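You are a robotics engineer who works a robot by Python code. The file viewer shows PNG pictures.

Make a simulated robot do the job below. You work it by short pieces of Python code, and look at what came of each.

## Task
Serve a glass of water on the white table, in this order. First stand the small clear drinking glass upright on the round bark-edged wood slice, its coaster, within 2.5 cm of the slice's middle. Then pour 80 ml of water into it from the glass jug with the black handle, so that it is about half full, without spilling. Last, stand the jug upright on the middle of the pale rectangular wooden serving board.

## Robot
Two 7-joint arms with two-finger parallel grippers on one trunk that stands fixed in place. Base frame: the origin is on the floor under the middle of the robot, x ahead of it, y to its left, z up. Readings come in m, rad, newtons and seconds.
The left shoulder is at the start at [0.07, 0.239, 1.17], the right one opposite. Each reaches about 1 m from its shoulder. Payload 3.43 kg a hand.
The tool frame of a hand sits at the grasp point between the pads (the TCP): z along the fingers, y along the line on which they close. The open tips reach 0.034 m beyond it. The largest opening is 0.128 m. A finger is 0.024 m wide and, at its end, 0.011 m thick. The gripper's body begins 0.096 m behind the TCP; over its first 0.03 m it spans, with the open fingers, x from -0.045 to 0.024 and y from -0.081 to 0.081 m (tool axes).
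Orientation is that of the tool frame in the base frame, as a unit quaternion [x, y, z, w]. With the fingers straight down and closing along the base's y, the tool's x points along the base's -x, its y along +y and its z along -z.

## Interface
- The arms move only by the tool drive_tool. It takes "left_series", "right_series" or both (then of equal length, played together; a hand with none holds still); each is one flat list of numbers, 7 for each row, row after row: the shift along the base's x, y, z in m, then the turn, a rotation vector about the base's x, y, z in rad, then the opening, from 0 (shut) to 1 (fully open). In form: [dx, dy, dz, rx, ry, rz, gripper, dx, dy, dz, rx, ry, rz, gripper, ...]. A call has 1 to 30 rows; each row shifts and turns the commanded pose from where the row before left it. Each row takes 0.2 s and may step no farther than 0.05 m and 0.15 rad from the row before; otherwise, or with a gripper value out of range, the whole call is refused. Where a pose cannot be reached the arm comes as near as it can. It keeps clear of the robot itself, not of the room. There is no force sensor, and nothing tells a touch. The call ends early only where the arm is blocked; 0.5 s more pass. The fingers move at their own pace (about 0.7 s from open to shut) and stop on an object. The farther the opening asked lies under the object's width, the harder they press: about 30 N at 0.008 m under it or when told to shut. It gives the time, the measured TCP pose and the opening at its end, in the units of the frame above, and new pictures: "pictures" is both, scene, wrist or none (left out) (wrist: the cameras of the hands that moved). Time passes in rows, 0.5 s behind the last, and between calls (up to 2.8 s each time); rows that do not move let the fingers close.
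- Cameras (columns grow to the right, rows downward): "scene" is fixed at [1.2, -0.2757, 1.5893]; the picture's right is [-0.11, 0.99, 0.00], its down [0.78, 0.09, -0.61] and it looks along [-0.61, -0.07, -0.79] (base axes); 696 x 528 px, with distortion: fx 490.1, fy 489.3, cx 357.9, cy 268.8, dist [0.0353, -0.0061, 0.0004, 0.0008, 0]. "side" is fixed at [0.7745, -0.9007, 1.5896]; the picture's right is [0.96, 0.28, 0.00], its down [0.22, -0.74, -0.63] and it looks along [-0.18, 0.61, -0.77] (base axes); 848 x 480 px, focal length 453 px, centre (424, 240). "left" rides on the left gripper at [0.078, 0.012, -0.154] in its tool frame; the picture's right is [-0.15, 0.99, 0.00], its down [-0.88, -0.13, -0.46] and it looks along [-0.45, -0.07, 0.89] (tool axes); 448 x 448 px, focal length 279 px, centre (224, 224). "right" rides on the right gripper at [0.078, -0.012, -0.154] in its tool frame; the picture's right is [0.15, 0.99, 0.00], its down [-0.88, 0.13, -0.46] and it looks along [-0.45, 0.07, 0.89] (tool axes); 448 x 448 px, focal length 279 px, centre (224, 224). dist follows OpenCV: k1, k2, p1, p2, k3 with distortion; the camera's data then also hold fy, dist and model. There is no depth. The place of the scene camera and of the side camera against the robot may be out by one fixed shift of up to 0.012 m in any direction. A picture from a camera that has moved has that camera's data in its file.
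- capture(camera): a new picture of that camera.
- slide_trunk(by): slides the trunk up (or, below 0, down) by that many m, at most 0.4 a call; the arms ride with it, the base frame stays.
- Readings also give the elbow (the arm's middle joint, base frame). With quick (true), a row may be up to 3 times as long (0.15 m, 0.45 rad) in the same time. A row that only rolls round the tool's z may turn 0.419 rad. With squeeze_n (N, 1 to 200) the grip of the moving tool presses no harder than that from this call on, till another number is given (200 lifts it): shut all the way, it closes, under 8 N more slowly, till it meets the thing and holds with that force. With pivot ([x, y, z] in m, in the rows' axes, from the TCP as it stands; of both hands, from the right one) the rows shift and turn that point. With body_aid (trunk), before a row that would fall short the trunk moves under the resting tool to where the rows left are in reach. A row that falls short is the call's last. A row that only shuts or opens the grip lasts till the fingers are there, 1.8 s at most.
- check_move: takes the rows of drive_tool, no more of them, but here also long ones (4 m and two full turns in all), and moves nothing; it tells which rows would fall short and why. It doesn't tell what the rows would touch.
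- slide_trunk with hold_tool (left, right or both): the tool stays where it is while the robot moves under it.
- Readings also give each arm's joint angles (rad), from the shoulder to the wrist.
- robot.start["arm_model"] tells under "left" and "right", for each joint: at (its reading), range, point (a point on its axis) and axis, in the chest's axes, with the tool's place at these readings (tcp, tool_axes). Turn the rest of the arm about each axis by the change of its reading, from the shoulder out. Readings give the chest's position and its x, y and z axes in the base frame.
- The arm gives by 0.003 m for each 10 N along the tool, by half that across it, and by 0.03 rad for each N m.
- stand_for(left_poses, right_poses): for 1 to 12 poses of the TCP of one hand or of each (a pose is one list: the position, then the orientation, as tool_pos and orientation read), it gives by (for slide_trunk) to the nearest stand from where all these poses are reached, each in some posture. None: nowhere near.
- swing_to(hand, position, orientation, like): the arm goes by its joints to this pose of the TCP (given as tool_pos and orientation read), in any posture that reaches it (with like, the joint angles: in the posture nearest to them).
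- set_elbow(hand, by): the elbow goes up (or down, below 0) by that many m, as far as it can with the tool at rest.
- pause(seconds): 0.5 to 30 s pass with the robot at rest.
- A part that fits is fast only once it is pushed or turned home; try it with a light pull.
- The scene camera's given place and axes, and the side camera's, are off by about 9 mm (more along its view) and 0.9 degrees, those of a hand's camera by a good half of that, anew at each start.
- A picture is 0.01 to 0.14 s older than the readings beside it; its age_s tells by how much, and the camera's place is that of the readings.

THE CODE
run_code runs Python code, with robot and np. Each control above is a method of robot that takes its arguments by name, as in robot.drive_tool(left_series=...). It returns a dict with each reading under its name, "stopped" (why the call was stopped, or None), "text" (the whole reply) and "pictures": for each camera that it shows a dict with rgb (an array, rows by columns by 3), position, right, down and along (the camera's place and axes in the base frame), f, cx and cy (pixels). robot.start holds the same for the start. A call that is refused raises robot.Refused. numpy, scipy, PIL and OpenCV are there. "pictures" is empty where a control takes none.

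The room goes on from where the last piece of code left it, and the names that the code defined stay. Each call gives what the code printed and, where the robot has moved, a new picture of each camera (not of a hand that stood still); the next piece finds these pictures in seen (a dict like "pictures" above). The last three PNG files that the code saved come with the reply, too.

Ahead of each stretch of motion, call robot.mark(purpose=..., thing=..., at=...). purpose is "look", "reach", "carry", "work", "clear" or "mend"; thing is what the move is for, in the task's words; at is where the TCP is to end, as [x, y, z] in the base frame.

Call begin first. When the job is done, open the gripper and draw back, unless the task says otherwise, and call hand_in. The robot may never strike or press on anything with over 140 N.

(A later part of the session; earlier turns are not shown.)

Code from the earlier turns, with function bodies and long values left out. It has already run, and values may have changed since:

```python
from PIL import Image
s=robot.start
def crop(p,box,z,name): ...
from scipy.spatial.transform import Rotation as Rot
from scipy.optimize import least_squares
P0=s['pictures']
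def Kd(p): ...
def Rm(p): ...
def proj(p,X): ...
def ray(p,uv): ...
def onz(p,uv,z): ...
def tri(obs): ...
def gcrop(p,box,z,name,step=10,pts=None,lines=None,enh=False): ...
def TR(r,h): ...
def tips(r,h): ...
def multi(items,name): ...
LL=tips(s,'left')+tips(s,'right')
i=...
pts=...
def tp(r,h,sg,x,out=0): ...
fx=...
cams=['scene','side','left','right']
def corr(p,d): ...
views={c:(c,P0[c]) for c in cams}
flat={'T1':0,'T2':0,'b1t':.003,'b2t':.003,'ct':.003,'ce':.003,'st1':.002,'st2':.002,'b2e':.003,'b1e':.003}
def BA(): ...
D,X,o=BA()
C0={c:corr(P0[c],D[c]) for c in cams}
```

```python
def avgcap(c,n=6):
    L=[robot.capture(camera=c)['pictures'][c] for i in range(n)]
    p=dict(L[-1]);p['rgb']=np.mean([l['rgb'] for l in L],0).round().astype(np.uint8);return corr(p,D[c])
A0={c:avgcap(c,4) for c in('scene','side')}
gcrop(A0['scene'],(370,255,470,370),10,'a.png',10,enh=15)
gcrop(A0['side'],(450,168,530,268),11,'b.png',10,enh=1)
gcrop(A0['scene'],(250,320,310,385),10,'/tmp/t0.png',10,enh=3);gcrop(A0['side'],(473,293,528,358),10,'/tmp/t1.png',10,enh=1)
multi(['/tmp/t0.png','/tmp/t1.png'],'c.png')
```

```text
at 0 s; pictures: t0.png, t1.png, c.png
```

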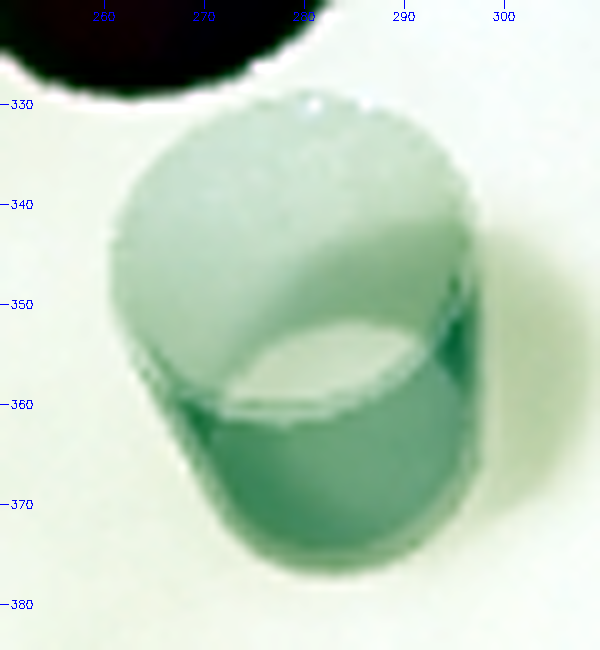

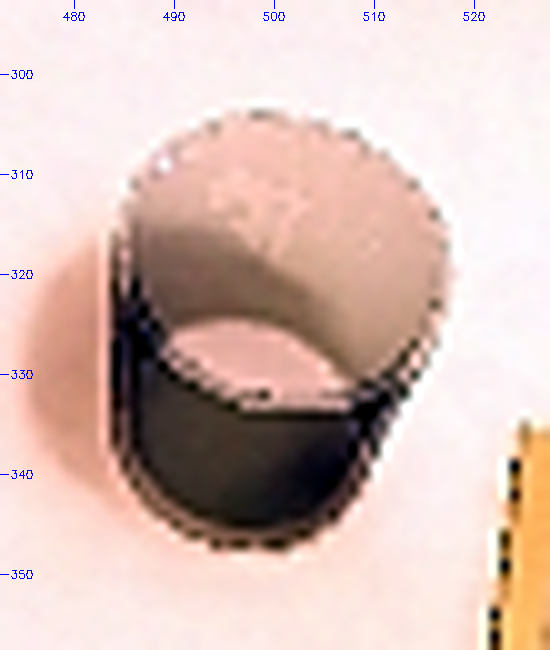

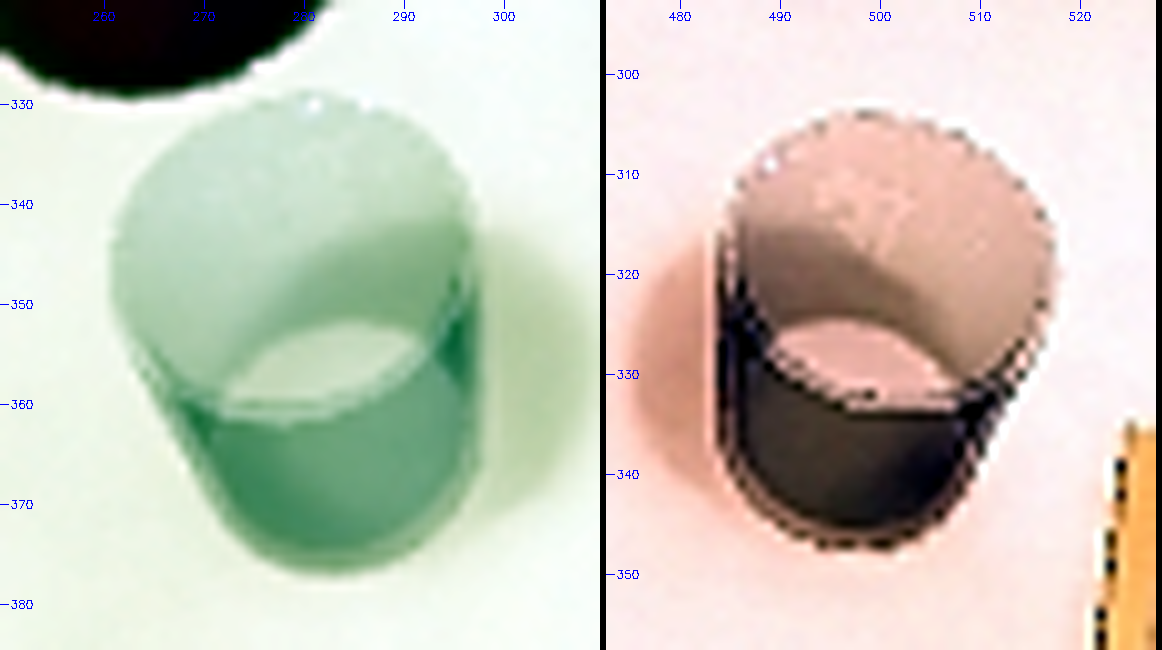

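View /workdir/runs/start0/a.png

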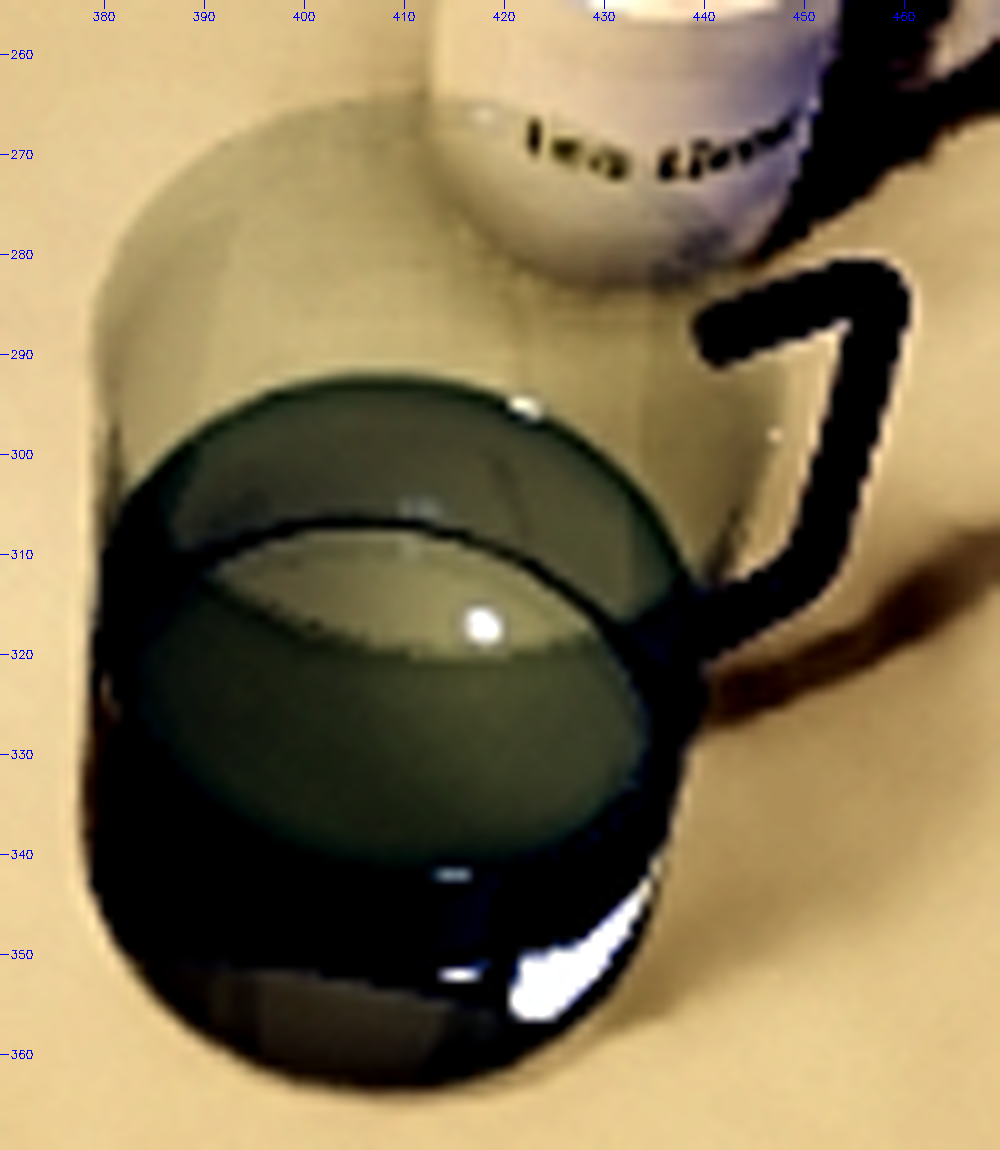

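View /workdir/runs/start0/b.png

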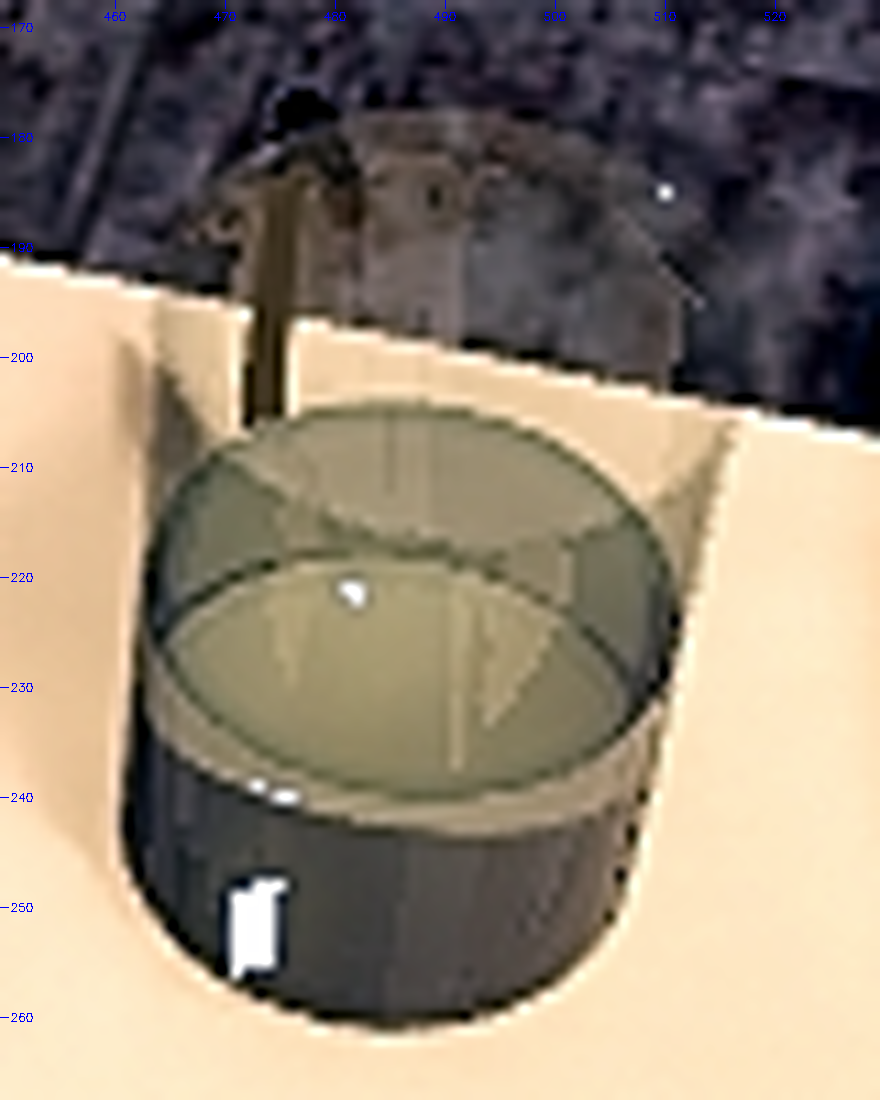

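```python
ZT=.759
def circ(c,r,n=73,R=np.eye(3)):
    a=np.linspace(0,2*np.pi,n);return np.array(c)+np.c_[r*np.cos(a),r*np.sin(a),0*a]@R.T
def fitc(obs,x0,z=None,xy=None):
    def un(x):
        x=x.copy()
        if z is not None:x[2]=z
        if xy is not None:x[:2]=xy
        return x
    def res(x):
        x=un(x);r=[]
        for p,uv in obs:
            Q=onz(p,uv,x[2]);r+=list(np.linalg.norm(Q[:,:2]-x[:2],axis=1)-x[3])
        return np.array(r)*1000
    o=least_squares(res,np.array(x0,float));print(un(o.x),'rms mm',np.sqrt((o.fun**2).mean()).round(2));return un(o.x)
S,Sd,Lf=C0['scene'],C0['side'],C0['left']
g_rim=fitc([(S,[(260.5,346),(263,338.5),(270,332),(281,328.6),(291,331.8),(296.5,339),(278,362),(285,360.7),(270,360.8)]),(Sd,[(483.6,317),(486,310.5),(492,305.3),(499,303.6),(508,305.8),(514,311),(517.6,319),(502,334.2),(493,332)])],[.77,-.46,.83,.03])
g_base=fitc([(S,[(283,377.2),(276,375.6),(272,371.5),(291,375),(296,370)]),(Sd,[(497.5,347.6),(490,345.6),(485,340.5),(505,345.5),(509,341)])],[.77,-.46,.76,.03],z=ZT)
j_rim=fitc([(S,[(378.8,288),(382,279),(390,270),(400,265.2),(410,264),(420,265),(448.3,295),(416,320.8),(405,319.5),(395,315.3),(428,319.2)]),(Sd,[(488,177.3),(498,178.7),(480,178.7),(470,184),(463.5,195),(516.5,202),(492,218),(480,216),(471,210.5),(503,216.2)]),(Lf,[(146,255.7),(135,254.7)])],[.7,-.2,.9,.055])
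j_base=fitc([(S,[(408,364),(395,361.5),(385,354.5),(379,344),(422,361),(432,352)]),(Sd,[(485,261.4),(473,258.7),(464,251.5),(497,259),(505,252)]),(Lf,[(156,167.7),(170,170.5),(180,179),(145,170)])],[.7,-.2,.76,.055],z=ZT)
j_wat=fitc([(S,[(407,291.8),(395,294.3),(385,301.3),(420,294),(432,302.5),(439,315),(411,342),(398,339.5),(425,339.3)]),(Sd,[(486,203.8),(475,206),(466,212.5),(498,206),(507,213),(511,223),(488,240),(475,237.5),(500,238)])],[.7,-.2,.82,.055])
j_in=fitc([(S,[(405,306.6),(393,309.5),(418,309.3),(428,316),(434,324)]),(Sd,[(483,217.6),(472,219.5),(465,224.7),(496,220.7),(505,228)])],[.7,-.2,.765,.05],xy=j_wat[:2])
print('handle')
h1=tri([(S,(456.5,284.5)),(Sd,(477,178.5)),(Lf,(186,186))]);print(h1)
h0=tri([(S,(442,288.3)),(Lf,(168.5,201.5))]);print(h0)
h2=tri([(S,(450.7,311.5)),(Lf,(191,171.7))]);print(h2)
h3=tri([(S,(440,318)),(Lf,(178,180.3))]);print(h3)
co=fitc([(S,[(188.3,292),(212,272.3),(231.5,285),(195,279),(224,276)]),(Sd,[(376.3,399),(400,376),(424,397),(384,382),(416,382)])],[.647,-.637,.769,.045],z=.769)
red=fitc([(S,[(234,289),(260,267.3),(282.6,283),(257,307),(243,273.5),(275,301)]),(Sd,[(413,327),(437,306.3),(461.7,329),(438,350.5)])],[.68,-.52,.84,.045])
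for nm,p,b,z in(('a.png',A0['scene'],(240,255,470,385),6),('b.png',A0['side'],(440,168,540,360),6),('c.png',Lf,(30,150,210,270),6)):
    gcrop(p,b,z,nm,10,lines=[proj(p,circ(x[:3],x[3])) for x in(g_rim,g_base,j_rim,j_base,j_wat)]+[proj(p,[h[0] for h in(h0,h1,h2,h3)])])
```

```text
[ 0.7894 -0.4573  0.8278  0.0323] rms mm 0.41
[ 0.7898 -0.4567  0.759   0.0266] rms mm 0.33
[ 0.7137 -0.236   0.9167  0.0572] rms mm 1.08
[ 0.7153 -0.2351  0.759   0.0517] rms mm 1.47
[ 0.7151 -0.2368  0.8419  0.0526] rms mm 0.72
[ 0.7151 -0.2368  0.796   0.0514] rms mm 1.09
handle
(array([ 0.6695, -0.1581,  0.8857]), [array([1. , 0.3]), array([-0.6,  0.2]), array([-0.6,  0.7])])
(array([ 0.687 , -0.1872,  0.8959]), [array([-0.5, -0.2]), array([0.6, 0.1])])
(array([ 0.6701, -0.1579,  0.8011]), [array([-0.2, -0.1]), array([0.2, 0. ])])
(array([ 0.6845, -0.1817,  0.8005]), [array([-2.3, -1.1]), array([2.5, 0.4])])
[ 0.647  -0.6375  0.769   0.0429] rms mm 0.93
[ 0.6811 -0.5172  0.8419  0.0451] rms mm 0.66
at 0 s; pictures: a.png, b.png, c.png
```

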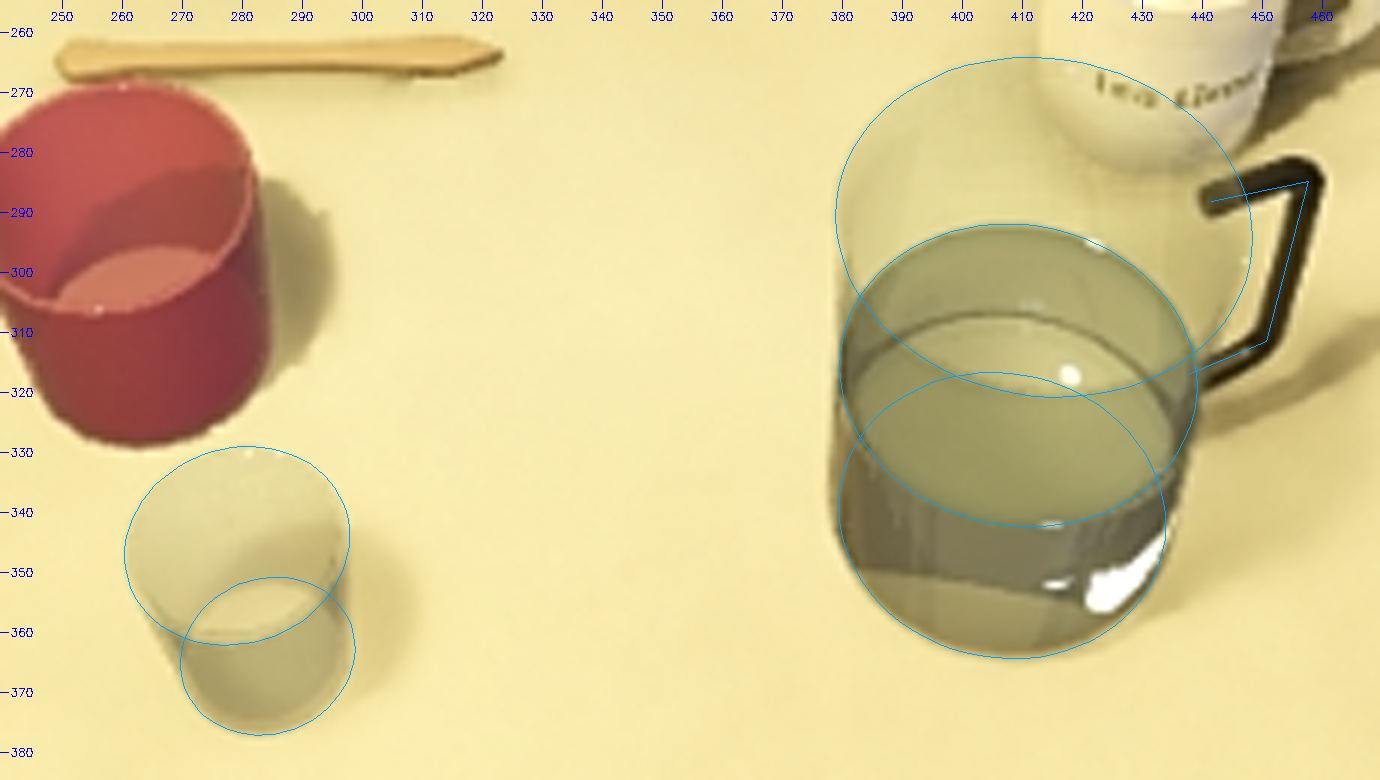

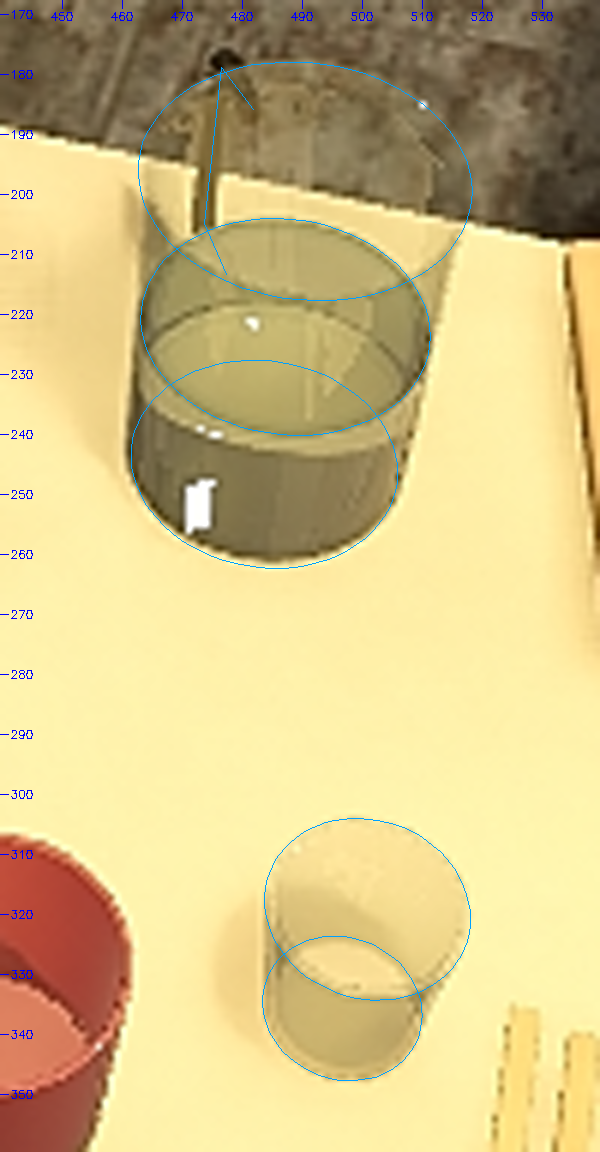

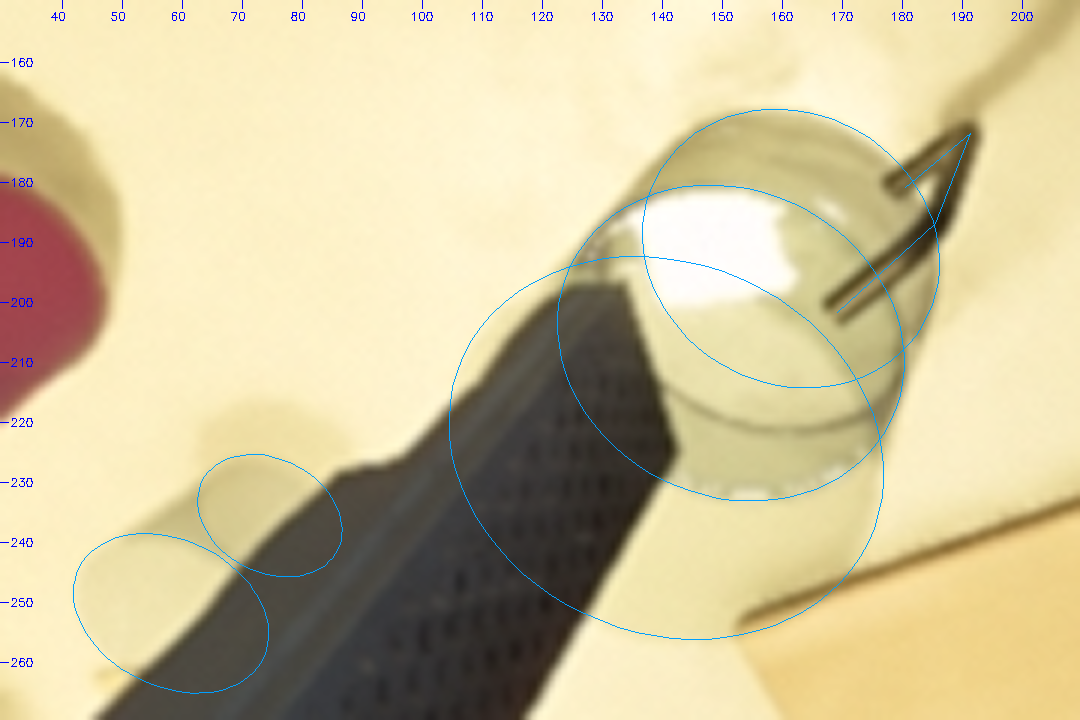

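```python
print('chair',tri([(S,(272,148)),(Sd,(183,328))]),tri([(S,(405,180)),(Sd,(300,216))]))
print('bottle',onz(S,[(172,405)],ZT),onz(Sd,[(537,437)],ZT))
print('tube',onz(S,[(209,240)],.765),onz(Sd,[(325,402)],.765))
print('gripper rail',tri([(S,(499,62)),(Sd,(448,8))]))
BC=(X['B1']+X['B2']+X['B3']+X['B4'])/4;print('board',BC)
def ori(yaw,pitch,roll=0):
    # fingers toward yaw, pitched down; camera on top; roll about the horizontal heading (positive tips the top to the right)
    y,p=np.radians([yaw,pitch]);h=np.array([np.cos(y),np.sin(y),0]);u=np.array([0,0,1.])
    z=h*np.cos(p)-u*np.sin(p);x=h*np.sin(p)+u*np.cos(p)
    return Rot.from_rotvec(h*np.radians(roll)).as_matrix()@np.c_[x,np.cross(z,x),z]
def rows_from(p0,R0,poses):
    out=[]
    for p,R,g in poses:
        out+=list(np.array(p)-p0)+list(Rot.from_matrix(R@R0.T).as_rotvec())+[g];p0,R0=np.array(p),R
    return [float(v) for v in out]
t0,R0=TR(s,'right')
G=np.array([.7896,-.457,ZT]);CO=np.array([.647,-.6374,.769]);J=np.array([.7145,-.236,ZT])
plan=[([.66,-.5,.98],ori(45,70),1),([.79,-.457,.81],ori(35,55),1),([.79,-.457,.92],ori(35,55),1),([.647,-.637,.93],ori(35,55),1),([.647,-.637,.82],ori(35,55),1),([.6,-.66,.93],ori(35,55),1),
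([.64,-.37,.93],ori(60,25),1),([.71,-.245,.86],ori(60,25),1),([.71,-.245,.98],ori(60,25),1),([.55,-.58,.98],ori(60,25),1),([.555,-.595,.88],ori(60,25,60),1),([.55,-.58,.98],ori(60,25),1),([.9,-.18,.98],ori(25,25),1),([.9,-.18,.87],ori(25,25),1),([.76,-.25,.96],ori(25,25),1)]
r=robot.check_move(right_series=rows_from(t0,R0,plan));print(r['text']);print([k for k in r])
```

```text
chair (array([ 0.1626, -0.6192,  0.743 ]), [array([-0.2,  0.3]), array([-0.2, -0.4])]) (array([ 0.2494, -0.2611,  0.7399]), [array([-0.6,  1. ]), array([-0.6, -1. ])])
bottle [[ 0.8876 -0.6341  0.759 ]] [[ 0.8949 -0.6281  0.759 ]]
tube [[ 0.5151 -0.6797  0.765 ]] [[ 0.5177 -0.6809  0.765 ]]
gripper rail (array([ 0.5908, -0.1643,  1.2509]), [array([-0.1,  0.2]), array([-0.1, -0.2])])
board [ 0.9012 -0.1793  0.7709]
right hand would fall short: row 2, 3, 5, 7, 8, 9, 10, 11, 12, 13, 14, 15 (row 2: joint 1, 5 at its end (1 is at the shoulder); short by 0.076 m and 0.122 rad; another posture of the arm reaches the last pose; with body_aid the robot looks for a place from which the rows are in reach)
['stopped', 'text', 'right hand would fall short', 'pictures']
at 0 s; pictures: scene, side
```

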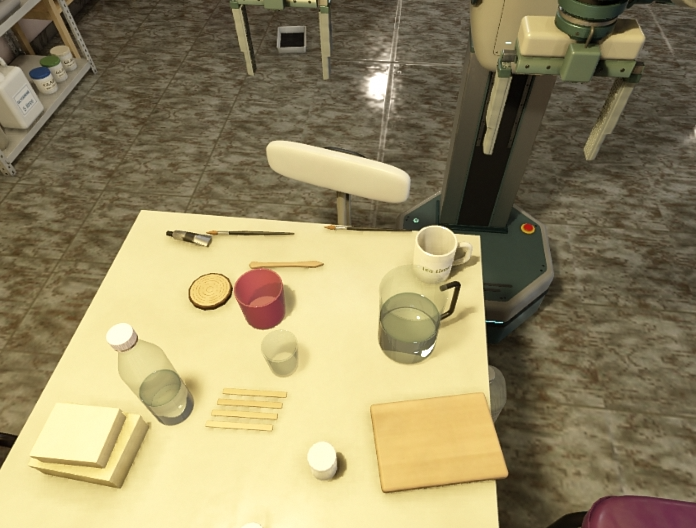

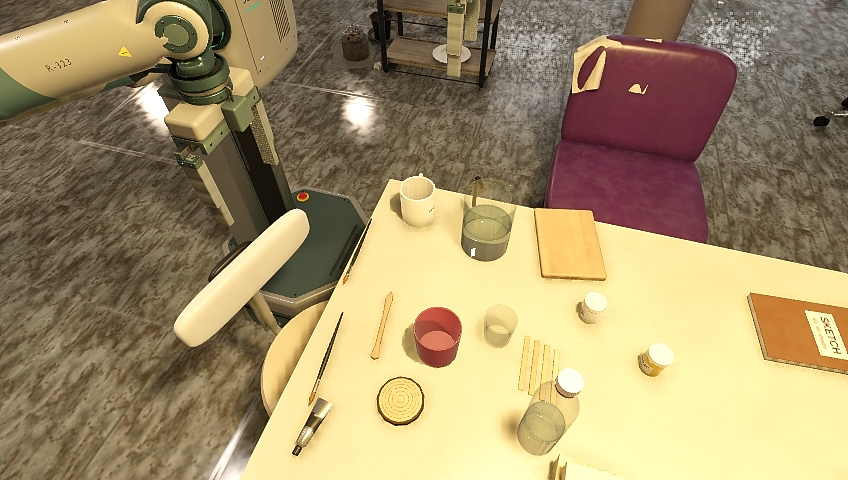

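```python
AM=s['arm_model']['right'];q_at=np.array(AM['at']);QR=np.array(AM['range']);AP=np.array(AM['point']);AX=np.array(AM['axis']);AX/=np.linalg.norm(AX,axis=1)[:,None]
CH=np.array(s['chest position']);CR=np.array(s['chest axes']).T
TA=np.array(AM['tool_axes']).T;u_,_,v_=np.linalg.svd(TA);TA=u_@v_
def rod(a,t):
    K=np.array([[0,-a[2],a[1]],[a[2],0,-a[0]],[-a[1],a[0],0]]);return np.eye(3)+np.sin(t)*K+(1-np.cos(t))*K@K
def fk(q,dz=0):
    R=CR.copy();t=CH+[0,0,dz];P=[];A=[]
    for i in range(7):
        P.append(R@AP[i]+t);A.append(R@AX[i]);Ri=rod(AX[i],q[i]-q_at[i]);t=t+R@(AP[i]-Ri@AP[i]);R=R@Ri
    return R@np.array(AM['tcp'])+t,R@TA,np.array(P),np.array(A)
print(fk(np.array(s['right_joint angles']))[:3])
def ik(p,R,q0,dz=0,it=150,k=.1):
    q=q0.copy();mid=QR.mean(1);hw=(QR[:,1]-QR[:,0])/2
    for i in range(it):
        t,Rr,P,A=fk(q,dz);e=np.r_[p-t,.3*Rot.from_matrix(R@Rr.T).as_rotvec()]
        Jm=np.r_[np.cross(A,t-P).T,.3*A.T];Jp=Jm.T@np.linalg.inv(Jm@Jm.T+1e-4*np.eye(6))
        g=-k*((q-mid)/hw)**5 if i<it-15 else np.zeros(7)
        dq=Jp@e+(np.eye(7)-Jp@Jm)@g;dq*=min(1,.2/(np.abs(dq).max()+1e-9));q=np.clip(q+dq,QR[:,0],QR[:,1])
    return q,np.linalg.norm(e)
rng=np.random.default_rng(0)
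def sols(p,R,dz=0,n=24):
    L=[]
    for i in range(n):
        q,e=ik(np.array(p),R,rng.uniform(QR[:,0],QR[:,1])*.8,dz,k=.5)
        if e<1e-3 and not any(np.abs(q-l).max()<.5 for l in L):L.append(q)
    return L
for i in(1,4,7,10,13):
    print(i,plan[i][0])
    for q in sols(plan[i][0],plan[i][1]): print('   ',q.round(2),'elbow',fk(q)[2][3].round(2),'margin',np.minimum(q-QR[:,0],QR[:,1]-q).min().round(2))
```

```text
(array([ 0.3572, -0.4909,  1.1194]), array([[-1.    , -0.0012,  0.0031],
       [-0.0012,  1.    , -0.0003],
       [-0.0031, -0.0003, -1.    ]]), array([[ 0.07  , -0.1631,  1.1698],
       [ 0.07  , -0.2392,  1.1698],
       [ 0.0608, -0.3639,  1.1996],
       [ 0.0698, -0.6542,  1.2811],
       [ 0.1718, -0.6195,  1.3138],
       [ 0.3565, -0.4908,  1.3553],
       [ 0.3566, -0.4908,  1.3003]]))
1 [0.79, -0.457, 0.81]
    [ 1.15  0.88 -1.25  1.04 -1.45  0.9  -0.61] elbow [ 0.35 -0.55  1.06] margin 1.01
    [ 1.48  0.01  1.94  1.04  2.09  1.33 -1.86] elbow [ 0.5  -0.28  1.12] margin 0.42
    [ 0.93  0.78 -0.72  1.04  1.35 -1.13  2.52] elbow [ 0.34 -0.52  1.  ] margin 0.49
    [ 0.81  0.37  0.24  1.04  0.58 -1.57  2.21] elbow [ 0.38 -0.4   0.92] margin 0.44
    [ 1.34 -0.02  1.65  1.04 -0.8  -1.47  1.39] elbow [ 0.49 -0.26  1.07] margin 0.38
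4 [0.647, -0.637, 0.82]
    [ 0.6   1.08 -0.4   1.12  1.57 -1.22  2.23] elbow [ 0.21 -0.61  1.01] margin 0.77
    [ 1.52  0.34  2.    1.12  1.96  1.51 -2.18] elbow [ 0.46 -0.41  1.14] margin 0.5
    [ 0.91  1.23 -1.04  1.12 -1.22  0.98 -0.95] elbow [ 0.21 -0.63  1.08] margin 1.03
7 [0.71, -0.245, 0.86]
    [ 0.82  0.9  -0.96  1.51 -1.11  0.67 -1.04] elbow [ 0.29 -0.56  0.99] margin 1.0
    [ 0.59  0.72 -0.46  1.51  1.68 -0.97  2.22] elbow [ 0.28 -0.51  0.91] margin 0.78
    [ 1.63 -0.17  2.29  1.51 -0.96 -1.77  0.6 ] elbow [ 0.5  -0.19  1.17] margin 0.23
    [ 1.68  0.84 -2.39  1.51 -2.48 -0.48  0.8 ] elbow [ 0.37 -0.54  1.18] margin 0.17
    [ 1.63 -0.17  2.29  1.51  2.18  1.77 -2.54] elbow [ 0.5  -0.19  1.17] margin 0.23
10 [0.555, -0.595, 0.88]
13 [0.9, -0.18, 0.87]
    [ 1.39  0.56 -1.81  1.21  0.3  -0.23 -1.8 ] elbow [ 0.44 -0.44  1.09] margin 0.75
    [ 0.77 -0.14  0.35  1.21  0.4  -1.05  2.34] elbow [ 0.39 -0.19  0.89] margin 0.26
    [ 0.96  0.49 -0.93  1.21 -2.34  0.52  0.18] elbow [ 0.4  -0.42  0.96] margin 0.52
    [ 1.58 -0.38  2.23  1.21  2.69  1.02 -2.04] elbow [ 0.48 -0.1   1.15] margin 0.02
at 0 s; pictures: none, as the robot has not moved
```

```python
def box(x,y,z,n=5):
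    g=np.array(np.meshgrid(np.linspace(*x,n),np.linspace(*y,2*n-1),np.linspace(*z,n))).reshape(3,-1).T;return g
def handpts(w):
    L=[box((-.012,.012),(sg*w/2,sg*(w/2+.013)),(-.02,.034),3) for sg in(-1,1)]+[box((-.014,.014),(sg*w/2,sg*(w/2+.024)),(-.096,-.02),4) for sg in(-1,1)]
    L+=[box((-.045,.024),(-.088,.088),(-.126,-.096)),box((-.045,.035),(-.075,.075),(-.17,-.126)),box((.03,.1),(-.04,.02),(-.185,-.135),3)]
    L+=[circ([0,0,z],.052,13) for z in np.linspace(-.29,-.17,6)]
    return np.vstack(L)
JH=.158;JR=.056
def jugpts(hdir):
    L=[circ([0,0,z],JR,37) for z in np.linspace(0,JH,17)]
    d=np.array([np.cos(hdir),np.sin(hdir),0])
    for a,b in(((.055,.137),(.095,.132)),((.095,.132),(.095,.038)),((.095,.038),(.055,.03))):
        L.append(np.array([d*(a[0]+(b[0]-a[0])*t)+[0,0,a[1]+(b[1]-a[1])*t] for t in np.linspace(0,1,7)]))
    return np.vstack(L)
def dcyl(P,c,r,z1):
    a=np.linalg.norm(P[:,:2]-c,axis=1)-r;b=P[:,2]-z1
    return np.where((a>0)&(b>0),np.hypot(a,b),np.maximum(a,b)).min()
OBS={'red':([.681,-.5172],.045,.842),'mug':([.5385,-.1917],.043,.851),'mugh':([.52,-.135],.022,.84),'bottle':([.891,-.63],.042,1.006),'tube1':([.51,-.76],.022,.782),'tube2':([.515,-.71],.03,.777),'pot':([.961,-.358],.024,.813),'table':([.9,-.45],.7,.766)}
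def clr(P,extra={}):
    d={k:dcyl(P,*v) for k,v in {**OBS,**extra}.items()};return d
def Rz(d):return Rot.from_euler('z',d,degrees=True).as_matrix()
def grasp_in_jug(p0,hg,short=.012):
    R=ori(0,p0);return np.array([0,0,hg])-R[:,2]*short,R   # jug frame: origin base centre, x = hand heading
def jug_pose(lip,pd,psi,th):
    a=np.radians(pd);ax=np.array([-np.sin(a),np.cos(a),0]);R=Rot.from_rotvec(ax*np.radians(th)).as_matrix()@Rz(pd-psi)
    l=np.array([JR*np.cos(np.radians(psi)),JR*np.sin(np.radians(psi)),JH]);return np.array(lip)-R@l,R
q7=np.array([.82,.9,-.96,1.51,-1.11,.67,-1.04])
for p0 in(15,25):
 for psi in(-90,-75,-60,-45):
  for pd in(-50,-40,-25):
    a=np.radians(pd);lip=CO+[-.012*np.cos(a),-.012*np.sin(a),.069+.028]
    tj,Rj=jug_pose(lip,pd,psi,58);tg,Rg=grasp_in_jug(p0,.085);t,R=tj+Rj@tg,Rj@Rg
    cj=clr(jugpts(np.radians(60))@Rj.T+tj,{'glass':(CO[:2],.0325,.838)});ch=clr(handpts(.112)@R.T+t,{'glass':(CO[:2],.0325,.838)})
    o=[]
    for dz in(0,-.1):
        q,e=ik(t,R,q7,dz,k=.3);o.append((round(e,3),np.minimum(q-QR[:,0],QR[:,1]-q).min().round(2)))
    kj=min(ch,key=ch.get)
    print(p0,psi,pd,'red %.3f'%cj['red'],'hand',kj,'%.3f'%ch[kj],[(float(a),float(b)) for a,b in o],q.round(2))
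```

```text
15 -90 -50 red 0.016 hand glass 0.018 [(0.0, 0.85), (0.0, 0.92)] [ 0.35  1.43 -0.62  1.31 -0.07  1.09 -0.8 ]
15 -90 -40 red 0.030 hand tube2 0.015 [(0.0, 0.54), (0.0, 0.61)] [ 0.64  1.35 -0.83  1.08 -0.18  1.4  -0.76]
15 -90 -25 red 0.047 hand tube1 0.015 [(0.046, 0.04), (0.0, 0.09)] [ 1.1   1.16 -1.3   0.58 -0.21  1.91 -0.85]
15 -75 -50 red 0.016 hand glass 0.028 [(0.0, 1.12), (0.0, 0.99)] [ 0.39  1.58 -0.71  1.51 -0.17  0.81 -0.6 ]
15 -75 -40 red 0.030 hand glass 0.028 [(0.0, 0.88), (0.0, 0.89)] [ 0.55  1.49 -0.75  1.32 -0.31  1.12 -0.58]
15 -75 -25 red 0.047 hand glass 0.028 [(0.0, 0.42), (0.0, 0.43)] [ 1.04  1.35 -1.17  0.96 -0.39  1.57 -0.68]
15 -60 -50 red 0.016 hand glass 0.029 [(0.0, 0.92), (0.0, 0.85)] [ 0.61  1.63 -0.83  1.67 -0.64  0.65 -0.08]
15 -60 -40 red 0.030 hand glass 0.029 [(0.0, 1.08), (0.0, 0.98)] [ 0.62  1.58 -0.79  1.51 -0.58  0.92 -0.26]
15 -60 -25 red 0.047 hand glass 0.029 [(0.0, 0.74), (0.0, 0.67)] [ 0.92  1.46 -0.98  1.22 -0.62  1.34 -0.44]
15 -45 -50 red 0.016 hand glass 0.039 [(0.0, 0.78), (0.0, 0.74)] [ 0.84  1.6  -0.91  1.78 -1.25  0.77  0.58]
15 -45 -40 red 0.030 hand glass 0.039 [(0.0, 0.9), (0.0, 0.85)] [ 0.81  1.6  -0.88  1.66 -1.03  0.9   0.23]
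15 -45 -25 red 0.047 hand glass 0.039 [(0.0, 0.97), (0.0, 0.81)] [ 0.9   1.52 -0.91  1.43 -0.9   1.19 -0.14]
25 -90 -50 red 0.016 hand glass 0.013 [(0.0, 0.67), (0.0, 0.71)] [ 0.69  1.37 -0.85  1.16 -0.27  1.3  -0.66]
25 -90 -40 red 0.030 hand glass 0.013 [(0.0, 0.35), (0.0, 0.41)] [ 0.98  1.29 -1.14  0.92 -0.28  1.6  -0.73]
25 -90 -25 red 0.047 hand glass 0.013 [(0.072, 0.04), (0.081, 0.0)] [ 1.27  1.   -1.5   0.24 -0.31  2.01 -0.94]
25 -75 -50 red 0.016 hand glass 0.027 [(0.0, 0.96), (0.0, 0.93)] [ 0.66  1.48 -0.81  1.36 -0.46  1.08 -0.39]
25 -75 -40 red 0.030 hand glass 0.027 [(0.0, 0.68), (0.0, 0.65)] [ 0.91  1.4  -1.01  1.17 -0.48  1.36 -0.48]
25 -75 -25 red 0.047 hand glass 0.027 [(0.0, 0.23), (0.0, 0.24)] [ 1.29  1.25 -1.42  0.79 -0.46  1.77 -0.7 ]
25 -60 -50 red 0.016 hand glass 0.033 [(0.0, 1.06), (0.0, 1.0)] [ 0.79  1.53 -0.87  1.52 -0.78  0.97  0.02]
25 -60 -40 red 0.030 hand glass 0.033 [(0.0, 0.9), (0.0, 0.79)] [ 0.91  1.47 -0.95  1.36 -0.74  1.21 -0.16]
25 -60 -25 red 0.047 hand glass 0.033 [(0.0, 0.54), (0.0, 0.46)] [ 1.27  1.36 -1.29  1.07 -0.7   1.55 -0.43]
25 -45 -50 red 0.016 hand glass 0.041 [(0.0, 0.93), (0.0, 0.89)] [ 0.98  1.51 -0.95  1.62 -1.15  1.05  0.47]
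25 -45 -40 red 0.030 hand glass 0.041 [(0.0, 0.99), (0.0, 0.81)] [ 1.03  1.49 -0.99  1.51 -1.05  1.19  0.21]
25 -45 -25 red 0.047 hand glass 0.041 [(0.0, 0.72), (0.0, 0.57)] [ 1.26  1.42 -1.21  1.29 -0.95  1.44 -0.13]
at 0 s; pictures: none, as the robot has not moved
```

```python
qs=np.array(s['right_joint angles'])
Rg0=ori(35,55)
Gg=np.array([G[0],G[1],.803])-Rg0[:,2]*.004
for pre in([.66,-.52,1.0],[.62,-.52,1.04]):
  Rp=ori(35,55)
  qp,e=ik(np.array(pre),Rp,q7,k=.3);print(pre,qp.round(2),e)
  for a in np.linspace(0,1,11):
    t,R,P,A=fk(qs+(qp-qs)*a);H=handpts(.128)@R.T+t;c=clr(H);k=min(c,key=c.get)
    print('  ',t.round(3),R[:,2].round(2),k,round(c[k],3),'left',np.linalg.norm(H-[.6,-.16,1.2],axis=1).min().round(2))
def interp(poses,n=6):
    out=[]
    for (a,Ra),(b,Rb) in zip(poses[:-1],poses[1:]):
        rv=Rot.from_matrix(Rb@Ra.T).as_rotvec()
        for u in np.linspace(0,1,n+1)[1:]: out.append((np.array(a)+(np.array(b)-a)*u,Rot.from_rotvec(rv*u).as_matrix()@Ra))
    return out
a=np.radians(-35);lip=CO+[-.012*np.cos(a),-.012*np.sin(a),.069+.028]
tg,Rg=grasp_in_jug(20,.09)
def tcp_of(tj,Rj): return tj+Rj@tg,Rj@Rg
route=[(np.array(pre),Rp),(Gg,Rg0),(Gg+[0,0,.11],Rg0),(Gg+CO-G+[0,0,.1],Rg0),(Gg+CO-G,Rg0),(Gg+CO-G+[-.04,-.03,.1],Rg0),
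 tcp_of(J+[-.08,-.11,.07],Rz(55)),tcp_of(J,Rz(55)),tcp_of(J+[0,0,.11],Rz(55)),tcp_of(*jug_pose(lip+[-.02,.02,.15],-35,-75,0)),tcp_of(*jug_pose(lip,-35,-75,60)),tcp_of(*jug_pose(lip+[-.02,.02,.15],-35,-75,0)),
 tcp_of(BC+[0,0,.1],Rz(35)),tcp_of(BC,Rz(35)),tcp_of(BC+[-.11,-.08,.06],Rz(35))]
q=qp
for i,(t,R) in enumerate(interp(route,3)):
    q,e=ik(t,R,q,it=30,k=.1);c=clr(handpts(.112)@R.T+t);k=min(c,key=c.get)
    print(i,t.round(3),q.round(2),round(e,4),'elbow',fk(q)[2][3].round(2),k,round(c[k],3))
```

```text
[0.66, -0.52, 1.0] [ 1.34  1.29 -1.2   1.54 -1.4   1.15 -0.41] 6.107171951506202e-16
   [ 0.357 -0.491  1.119] [ 0. -0. -1.] table 0.319 left 0.31
   [ 0.461 -0.538  1.125] [ 0.4  -0.07 -0.91] red 0.296 left 0.31
   [ 0.546 -0.589  1.163] [ 0.72 -0.17 -0.68] red 0.281 left 0.33
   [ 0.605 -0.624  1.217] [ 0.91 -0.22 -0.36] bottle 0.271 left 0.36
   [ 0.64  -0.629  1.27 ] [ 0.98 -0.17 -0.05] bottle 0.264 left 0.37
   [ 0.66  -0.602  1.301] [0.98 0.   0.18] bottle 0.271 left 0.37
   [ 0.671 -0.551  1.297] [0.94 0.25 0.24] bottle 0.266 left 0.37
   [ 0.677 -0.497  1.251] [0.87 0.49 0.12] bottle 0.239 left 0.31
   [ 0.679 -0.463  1.171] [ 0.77  0.62 -0.16] bottle 0.197 left 0.24
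   [ 0.674 -0.469  1.078] [ 0.64  0.58 -0.51] bottle 0.154 left 0.26
   [ 0.66 -0.52  1.  ] [ 0.47  0.33 -0.82] red 0.124 left 0.33
[0.62, -0.52, 1.04] [ 1.38  1.37 -1.17  1.65 -1.38  1.21 -0.36] 2.5849587135954257e-16
   [ 0.357 -0.491  1.119] [ 0. -0. -1.] table 0.319 left 0.31
   [ 0.46  -0.535  1.13 ] [ 0.41 -0.07 -0.91] red 0.3 left 0.31
   [ 0.543 -0.581  1.174] [ 0.73 -0.16 -0.66] red 0.293 left 0.33
   [ 0.599 -0.609  1.237] [ 0.92 -0.2  -0.33] bottle 0.29 left 0.35
   [ 0.627 -0.608  1.297] [ 0.99 -0.12 -0.  ] bottle 0.296 left 0.35
   [ 0.638 -0.575  1.333] [0.97 0.07 0.22] bottle 0.314 left 0.35
   [ 0.64  -0.523  1.33 ] [0.91 0.32 0.27] bottle 0.317 left 0.35
   [ 0.64  -0.473  1.285] [0.82 0.55 0.13] bottle 0.295 left 0.3
   [ 0.638 -0.447  1.205] [ 0.73  0.67 -0.16] bottle 0.253 left 0.21
   [ 0.633 -0.462  1.114] [ 0.61  0.59 -0.52] bottle 0.203 left 0.23
   [ 0.62 -0.52  1.04] [ 0.47  0.33 -0.82] red 0.163 left 0.32
0 [ 0.676 -0.499  0.962] [ 1.29  1.25 -1.23  1.53 -1.44  1.07 -0.39] 0.0 elbow [ 0.23 -0.64  1.13] red 0.085
1 [ 0.732 -0.479  0.884] [ 1.21  1.08 -1.26  1.34 -1.47  0.96 -0.46] 0.0 elbow [ 0.29 -0.6   1.1 ] red 0.045
2 [ 0.788 -0.458  0.806] [ 1.15  0.88 -1.27  1.05 -1.44  0.89 -0.62] 0.0 elbow [ 0.34 -0.55  1.06] table 0.006
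3 [ 0.788 -0.458  0.843] [ 1.2   0.91 -1.27  1.1  -1.46  0.94 -0.57] 0.0 elbow [ 0.34 -0.56  1.08] table 0.042
4 [ 0.788 -0.458  0.88 ] [ 1.26  0.93 -1.27  1.13 -1.47  0.99 -0.53] 0.0 elbow [ 0.34 -0.56  1.09] bottle 0.072
5 [ 0.788 -0.458  0.916] [ 1.31  0.94 -1.27  1.16 -1.47  1.04 -0.49] 0.0 elbow [ 0.34 -0.57  1.11] bottle 0.072
6 [ 0.74  -0.518  0.916] [ 1.27  1.08 -1.24  1.22 -1.4   1.05 -0.58] 0.0 elbow [ 0.29 -0.6   1.11] red 0.043
7 [ 0.693 -0.579  0.916] [ 1.22  1.2  -1.21  1.24 -1.32  1.06 -0.7 ] 0.0 elbow [ 0.24 -0.63  1.12] red 0.04
8 [ 0.645 -0.639  0.916] [ 1.17  1.31 -1.19  1.21 -1.22  1.09 -0.85] 0.0 elbow [ 0.2  -0.65  1.13] red 0.058
9 [ 0.645 -0.639  0.883] [ 1.11  1.29 -1.19  1.19 -1.2   1.03 -0.89] 0.0 elbow [ 0.21 -0.64  1.12] red 0.032
10 [ 0.645 -0.639  0.85 ] [ 1.05  1.27 -1.19  1.16 -1.17  0.98 -0.93] 0.0 elbow [ 0.21 -0.64  1.1 ] red 0.025
11 [ 0.645 -0.639  0.816] [ 0.99  1.24 -1.19  1.12 -1.15  0.94 -0.98] 0.0 elbow [ 0.22 -0.64  1.09] table 0.016
12 [ 0.632 -0.649  0.85 ] [ 1.02  1.3  -1.17  1.17 -1.15  0.98 -0.96] 0.0 elbow [ 0.2  -0.64  1.11] red 0.042
13 [ 0.618 -0.659  0.883] [ 1.05  1.35 -1.15  1.21 -1.16  1.04 -0.93] 0.0 elbow [ 0.18 -0.65  1.12] red 0.062
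14 [ 0.605 -0.669  0.916] [ 1.08  1.39 -1.13  1.23 -1.16  1.1  -0.92] 0.0 elbow [ 0.17 -0.66  1.13] red 0.092
15 [ 0.613 -0.564  0.919] [ 0.97  1.42 -1.11  1.47 -0.97  0.88 -0.98] 0.0 elbow [ 0.15 -0.66  1.13] red 0.055
16 [ 0.62  -0.46   0.921] [ 0.87  1.39 -1.08  1.64 -0.79  0.68 -1.13] 0.0 elbow [ 0.16 -0.66  1.11] red 0.049
17 [ 0.628 -0.355  0.923] [ 0.77  1.28 -1.01  1.73 -0.62  0.55 -1.35] 0.0 elbow [ 0.19 -0.64  1.07] red 0.072
18 [ 0.655 -0.319  0.9  ] [ 0.8   1.17 -1.06  1.69 -0.72  0.5  -1.28] 0.0 elbow [ 0.22 -0.62  1.05] red 0.052
19 [ 0.681 -0.282  0.876] [ 0.83  1.07 -1.1   1.64 -0.8   0.46 -1.24] 0.0 elbow [ 0.25 -0.6   1.02] red 0.047
20 [ 0.708 -0.245  0.853] [ 0.86  0.96 -1.14  1.56 -0.86  0.44 -1.21] 0.0 elbow [ 0.28 -0.57  1.  ] mug 0.047
21 [ 0.708 -0.245  0.89 ] [ 0.94  0.99 -1.17  1.62 -0.9   0.43 -1.1 ] 0.0 elbow [ 0.29 -0.58  1.03] mug 0.061
22 [ 0.708 -0.245  0.926] [ 1.01  1.02 -1.21  1.66 -0.95  0.43 -0.99] 0.0 elbow [ 0.29 -0.59  1.05] mug 0.085
23 [ 0.708 -0.245  0.963] [ 1.09  1.05 -1.23  1.7  -0.99  0.45 -0.89] 0.0 elbow [ 0.29 -0.6   1.07] mug 0.116
24 [ 0.66  -0.359  0.959] [ 0.88  1.27 -1.05  1.74 -0.77  0.49 -1.12] 0.0 elbow [ 0.2  -0.64  1.08] red 0.108
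25 [ 0.611 -0.472  0.956] [ 0.61  1.46 -0.87  1.68 -0.39  0.57 -1.48] 0.0 elbow [ 0.13 -0.66  1.12] red 0.091
26 [ 0.563 -0.586  0.952] [ 0.44  1.62 -0.88  1.52  0.02  0.73 -1.84] 0.0 elbow [ 0.09 -0.67  1.17] red 0.11
27 [ 0.562 -0.587  0.93 ] [ 0.46  1.52 -0.8   1.39 -0.25  0.92 -1.33] 0.0 elbow [ 0.11 -0.67  1.14] red 0.082
28 [ 0.562 -0.589  0.907] [ 0.56  1.4  -0.81  1.2  -0.41  1.17 -0.95] 0.0 elbow [ 0.14 -0.66  1.1 ] red 0.067
29 [ 0.561 -0.591  0.885] [ 0.69  1.27 -0.88  0.97 -0.47  1.43 -0.67] 0.0 elbow [ 0.18 -0.64  1.07] table 0.044
30 [ 0.562 -0.589  0.907] [ 0.56  1.4  -0.81  1.2  -0.41  1.17 -0.95] 0.0 elbow [ 0.14 -0.66  1.1 ] red 0.067
31 [ 0.562 -0.587  0.93 ] [ 0.43  1.52 -0.77  1.39 -0.25  0.92 -1.33] 0.0 elbow [ 0.11 -0.67  1.14] red 0.082
32 [ 0.563 -0.586  0.952] [ 0.37  1.62 -0.82  1.52  0.03  0.73 -1.85] 0.0 elbow [ 0.09 -0.67  1.17] red 0.11
33 [ 0.672 -0.452  0.956] [ 0.71  1.33 -0.87  1.66 -0.76  0.44 -1.1 ] 0.0 elbow [ 0.17 -0.65  1.09] red 0.093
34 [ 0.782 -0.319  0.961] [ 1.15  1.03 -1.29  1.58 -1.39  0.29 -0.42] 0.0 elbow [ 0.3  -0.59  1.08] red 0.12
35 [ 0.892 -0.186  0.965] [ 1.3   0.66 -1.42  1.27 -1.74  0.27 -0.03] 0.0 elbow [ 0.42 -0.48  1.08] pot 0.165
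36 [ 0.892 -0.186  0.932] [ 1.24  0.64 -1.4   1.23 -1.7   0.23 -0.12] 0.0 elbow [ 0.41 -0.47  1.06] pot 0.137
37 [ 0.892 -0.186  0.898] [ 1.19  0.62 -1.39  1.19 -1.6   0.2  -0.25] 0.0 elbow [ 0.41 -0.46  1.04] table 0.109
38 [ 0.892 -0.186  0.865] [ 1.12  0.59 -1.33  1.13 -1.47  0.2  -0.45] 0.0 elbow [ 0.41 -0.45  1.01] table 0.076
39 [ 0.855 -0.212  0.885] [ 1.15  0.73 -1.4   1.33 -1.79  0.16 -0.06] 0.0 elbow [ 0.38 -0.5   1.04] table 0.096
40 [ 0.819 -0.239  0.905] [ 1.08  0.84 -1.28  1.49 -1.94  0.24  0.05] 0.0 elbow [ 0.35 -0.54  1.03] mug 0.104
41 [ 0.782 -0.266  0.925] [ 1.02  0.94 -1.19  1.63 -1.97  0.29  0.09] 0.0 elbow [ 0.31 -0.57  1.03] mug 0.103
at 0 s; pictures: none, as the robot has not moved
```

```python
pre=np.array([.675,-.525,1.0]);qp,e=ik(pre,Rg0,q7,k=.3)
robot.mark(purpose='reach',thing='small clear drinking glass',at=[float(v) for v in Gg])
r=robot.swing_to(hand='right',position=[float(v) for v in pre],orientation=[float(v) for v in Rot.from_matrix(Rg0).as_quat()],like=[float(v) for v in qp])
print(r['text']);last=r
print(robot.check_move(right_series=rows_from(pre,Rg0,[(t,R,1) for t,R in route[1:]]))['text'])
```

```text
time_s: 6.7
left_tool_pos: [0.6031, -0.0837, 1.1625]
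left_orientation: [0.0, 1.0, 0.001, -0.001]
left_width: 0.1278
left_joint angles: [1.92, 0.035, -1.459, 1.251, -1.272, 1.791, -1.871]
left_elbow: [0.4726, 0.2216, 1.3176]
right_tool_pos: [0.6748, -0.5224, 1.0001]
right_orientation: [0.91, 0.288, 0.285, -0.092]
right_width: 0.1279
right_joint angles: [1.36, 1.262, -1.203, 1.492, -1.403, 1.168, -0.431]
right_elbow: [0.2281, -0.6395, 1.1466]
trunk travel left (down, up): [-0.65, 0.29]
chest position: [0.0043, -0.0024, 1.1686]
chest axes: [[1.0, 0.0, -0.0041], [0.0, 1.0, 0.0024], [0.0041, -0.0024, 1.0]]
every row is in reach
at 7 s; pictures: scene, right, side
```

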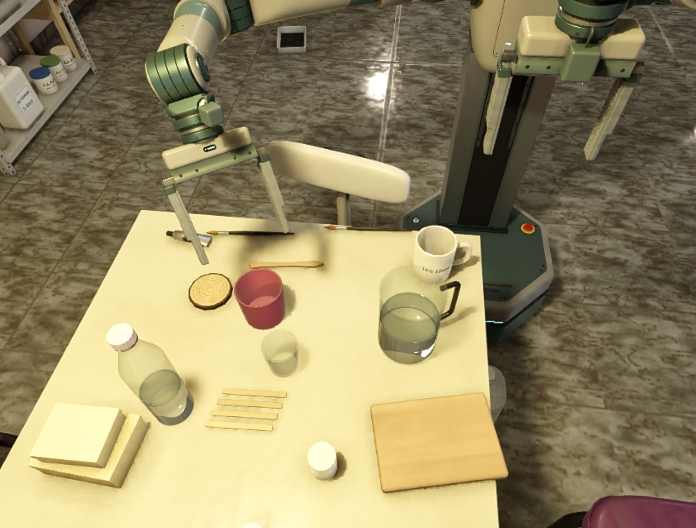

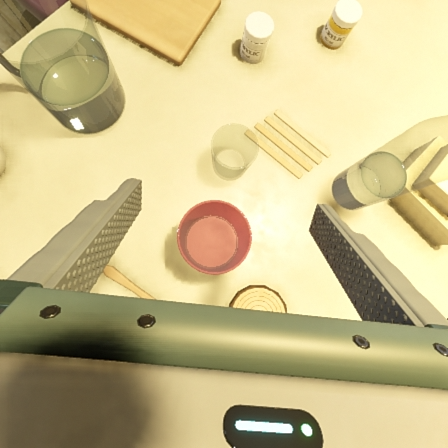

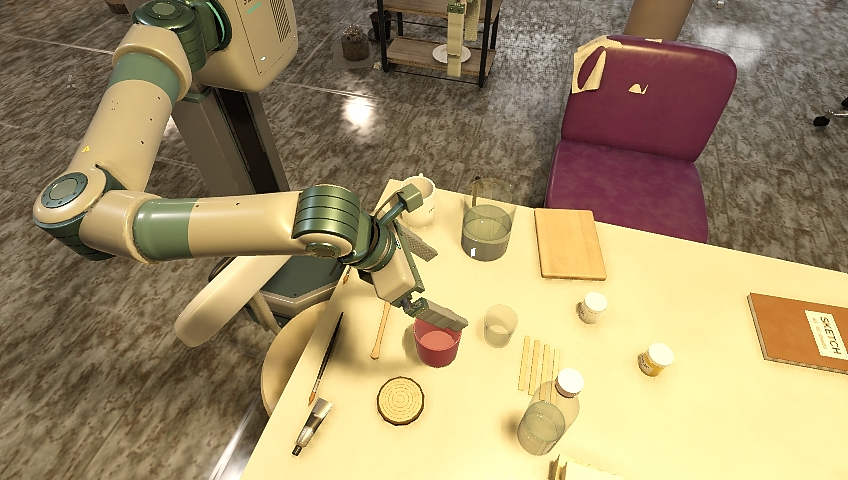

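```python
P1={k:v for k,v in seen.items()};r1=last
H1=corr(P1['right'],D['right'])
cs=lambda p,L:[proj(p,circ(x[:3],x[3])) for x in L]
gcrop(H1,(0,0,350,320),4,'a.png',20,lines=cs(H1,(g_rim,g_base,j_rim,j_base,j_wat,red,co)),pts=proj(H1,[X[k] for k in('B1','B4','pot','st1','st2','ct','cap')]))
gcrop(H1,(0,0,140,145),8,'b.png',10)
Sx=corr(P1['scene'],D['scene']);Sy=corr(P1['side'],D['side'])
gcrop(Sx,(185,210,305,280),6,'/tmp/t0.png',10,lines=[proj(Sx,l) for l in tips(r1,'right')]);gcrop(Sy,(405,230,485,345),6,'/tmp/t1.png',10,lines=[proj(Sy,l) for l in tips(r1,'right')]);multi(['/tmp/t0.png','/tmp/t1.png'],'c.png')
import os;os.utime('a.png');os.utime('b.png');os.utime('c.png');os.remove('/tmp/t0.png');os.remove('/tmp/t1.png')
```

```text
at 7 s; pictures: a.png, b.png, c.png
```

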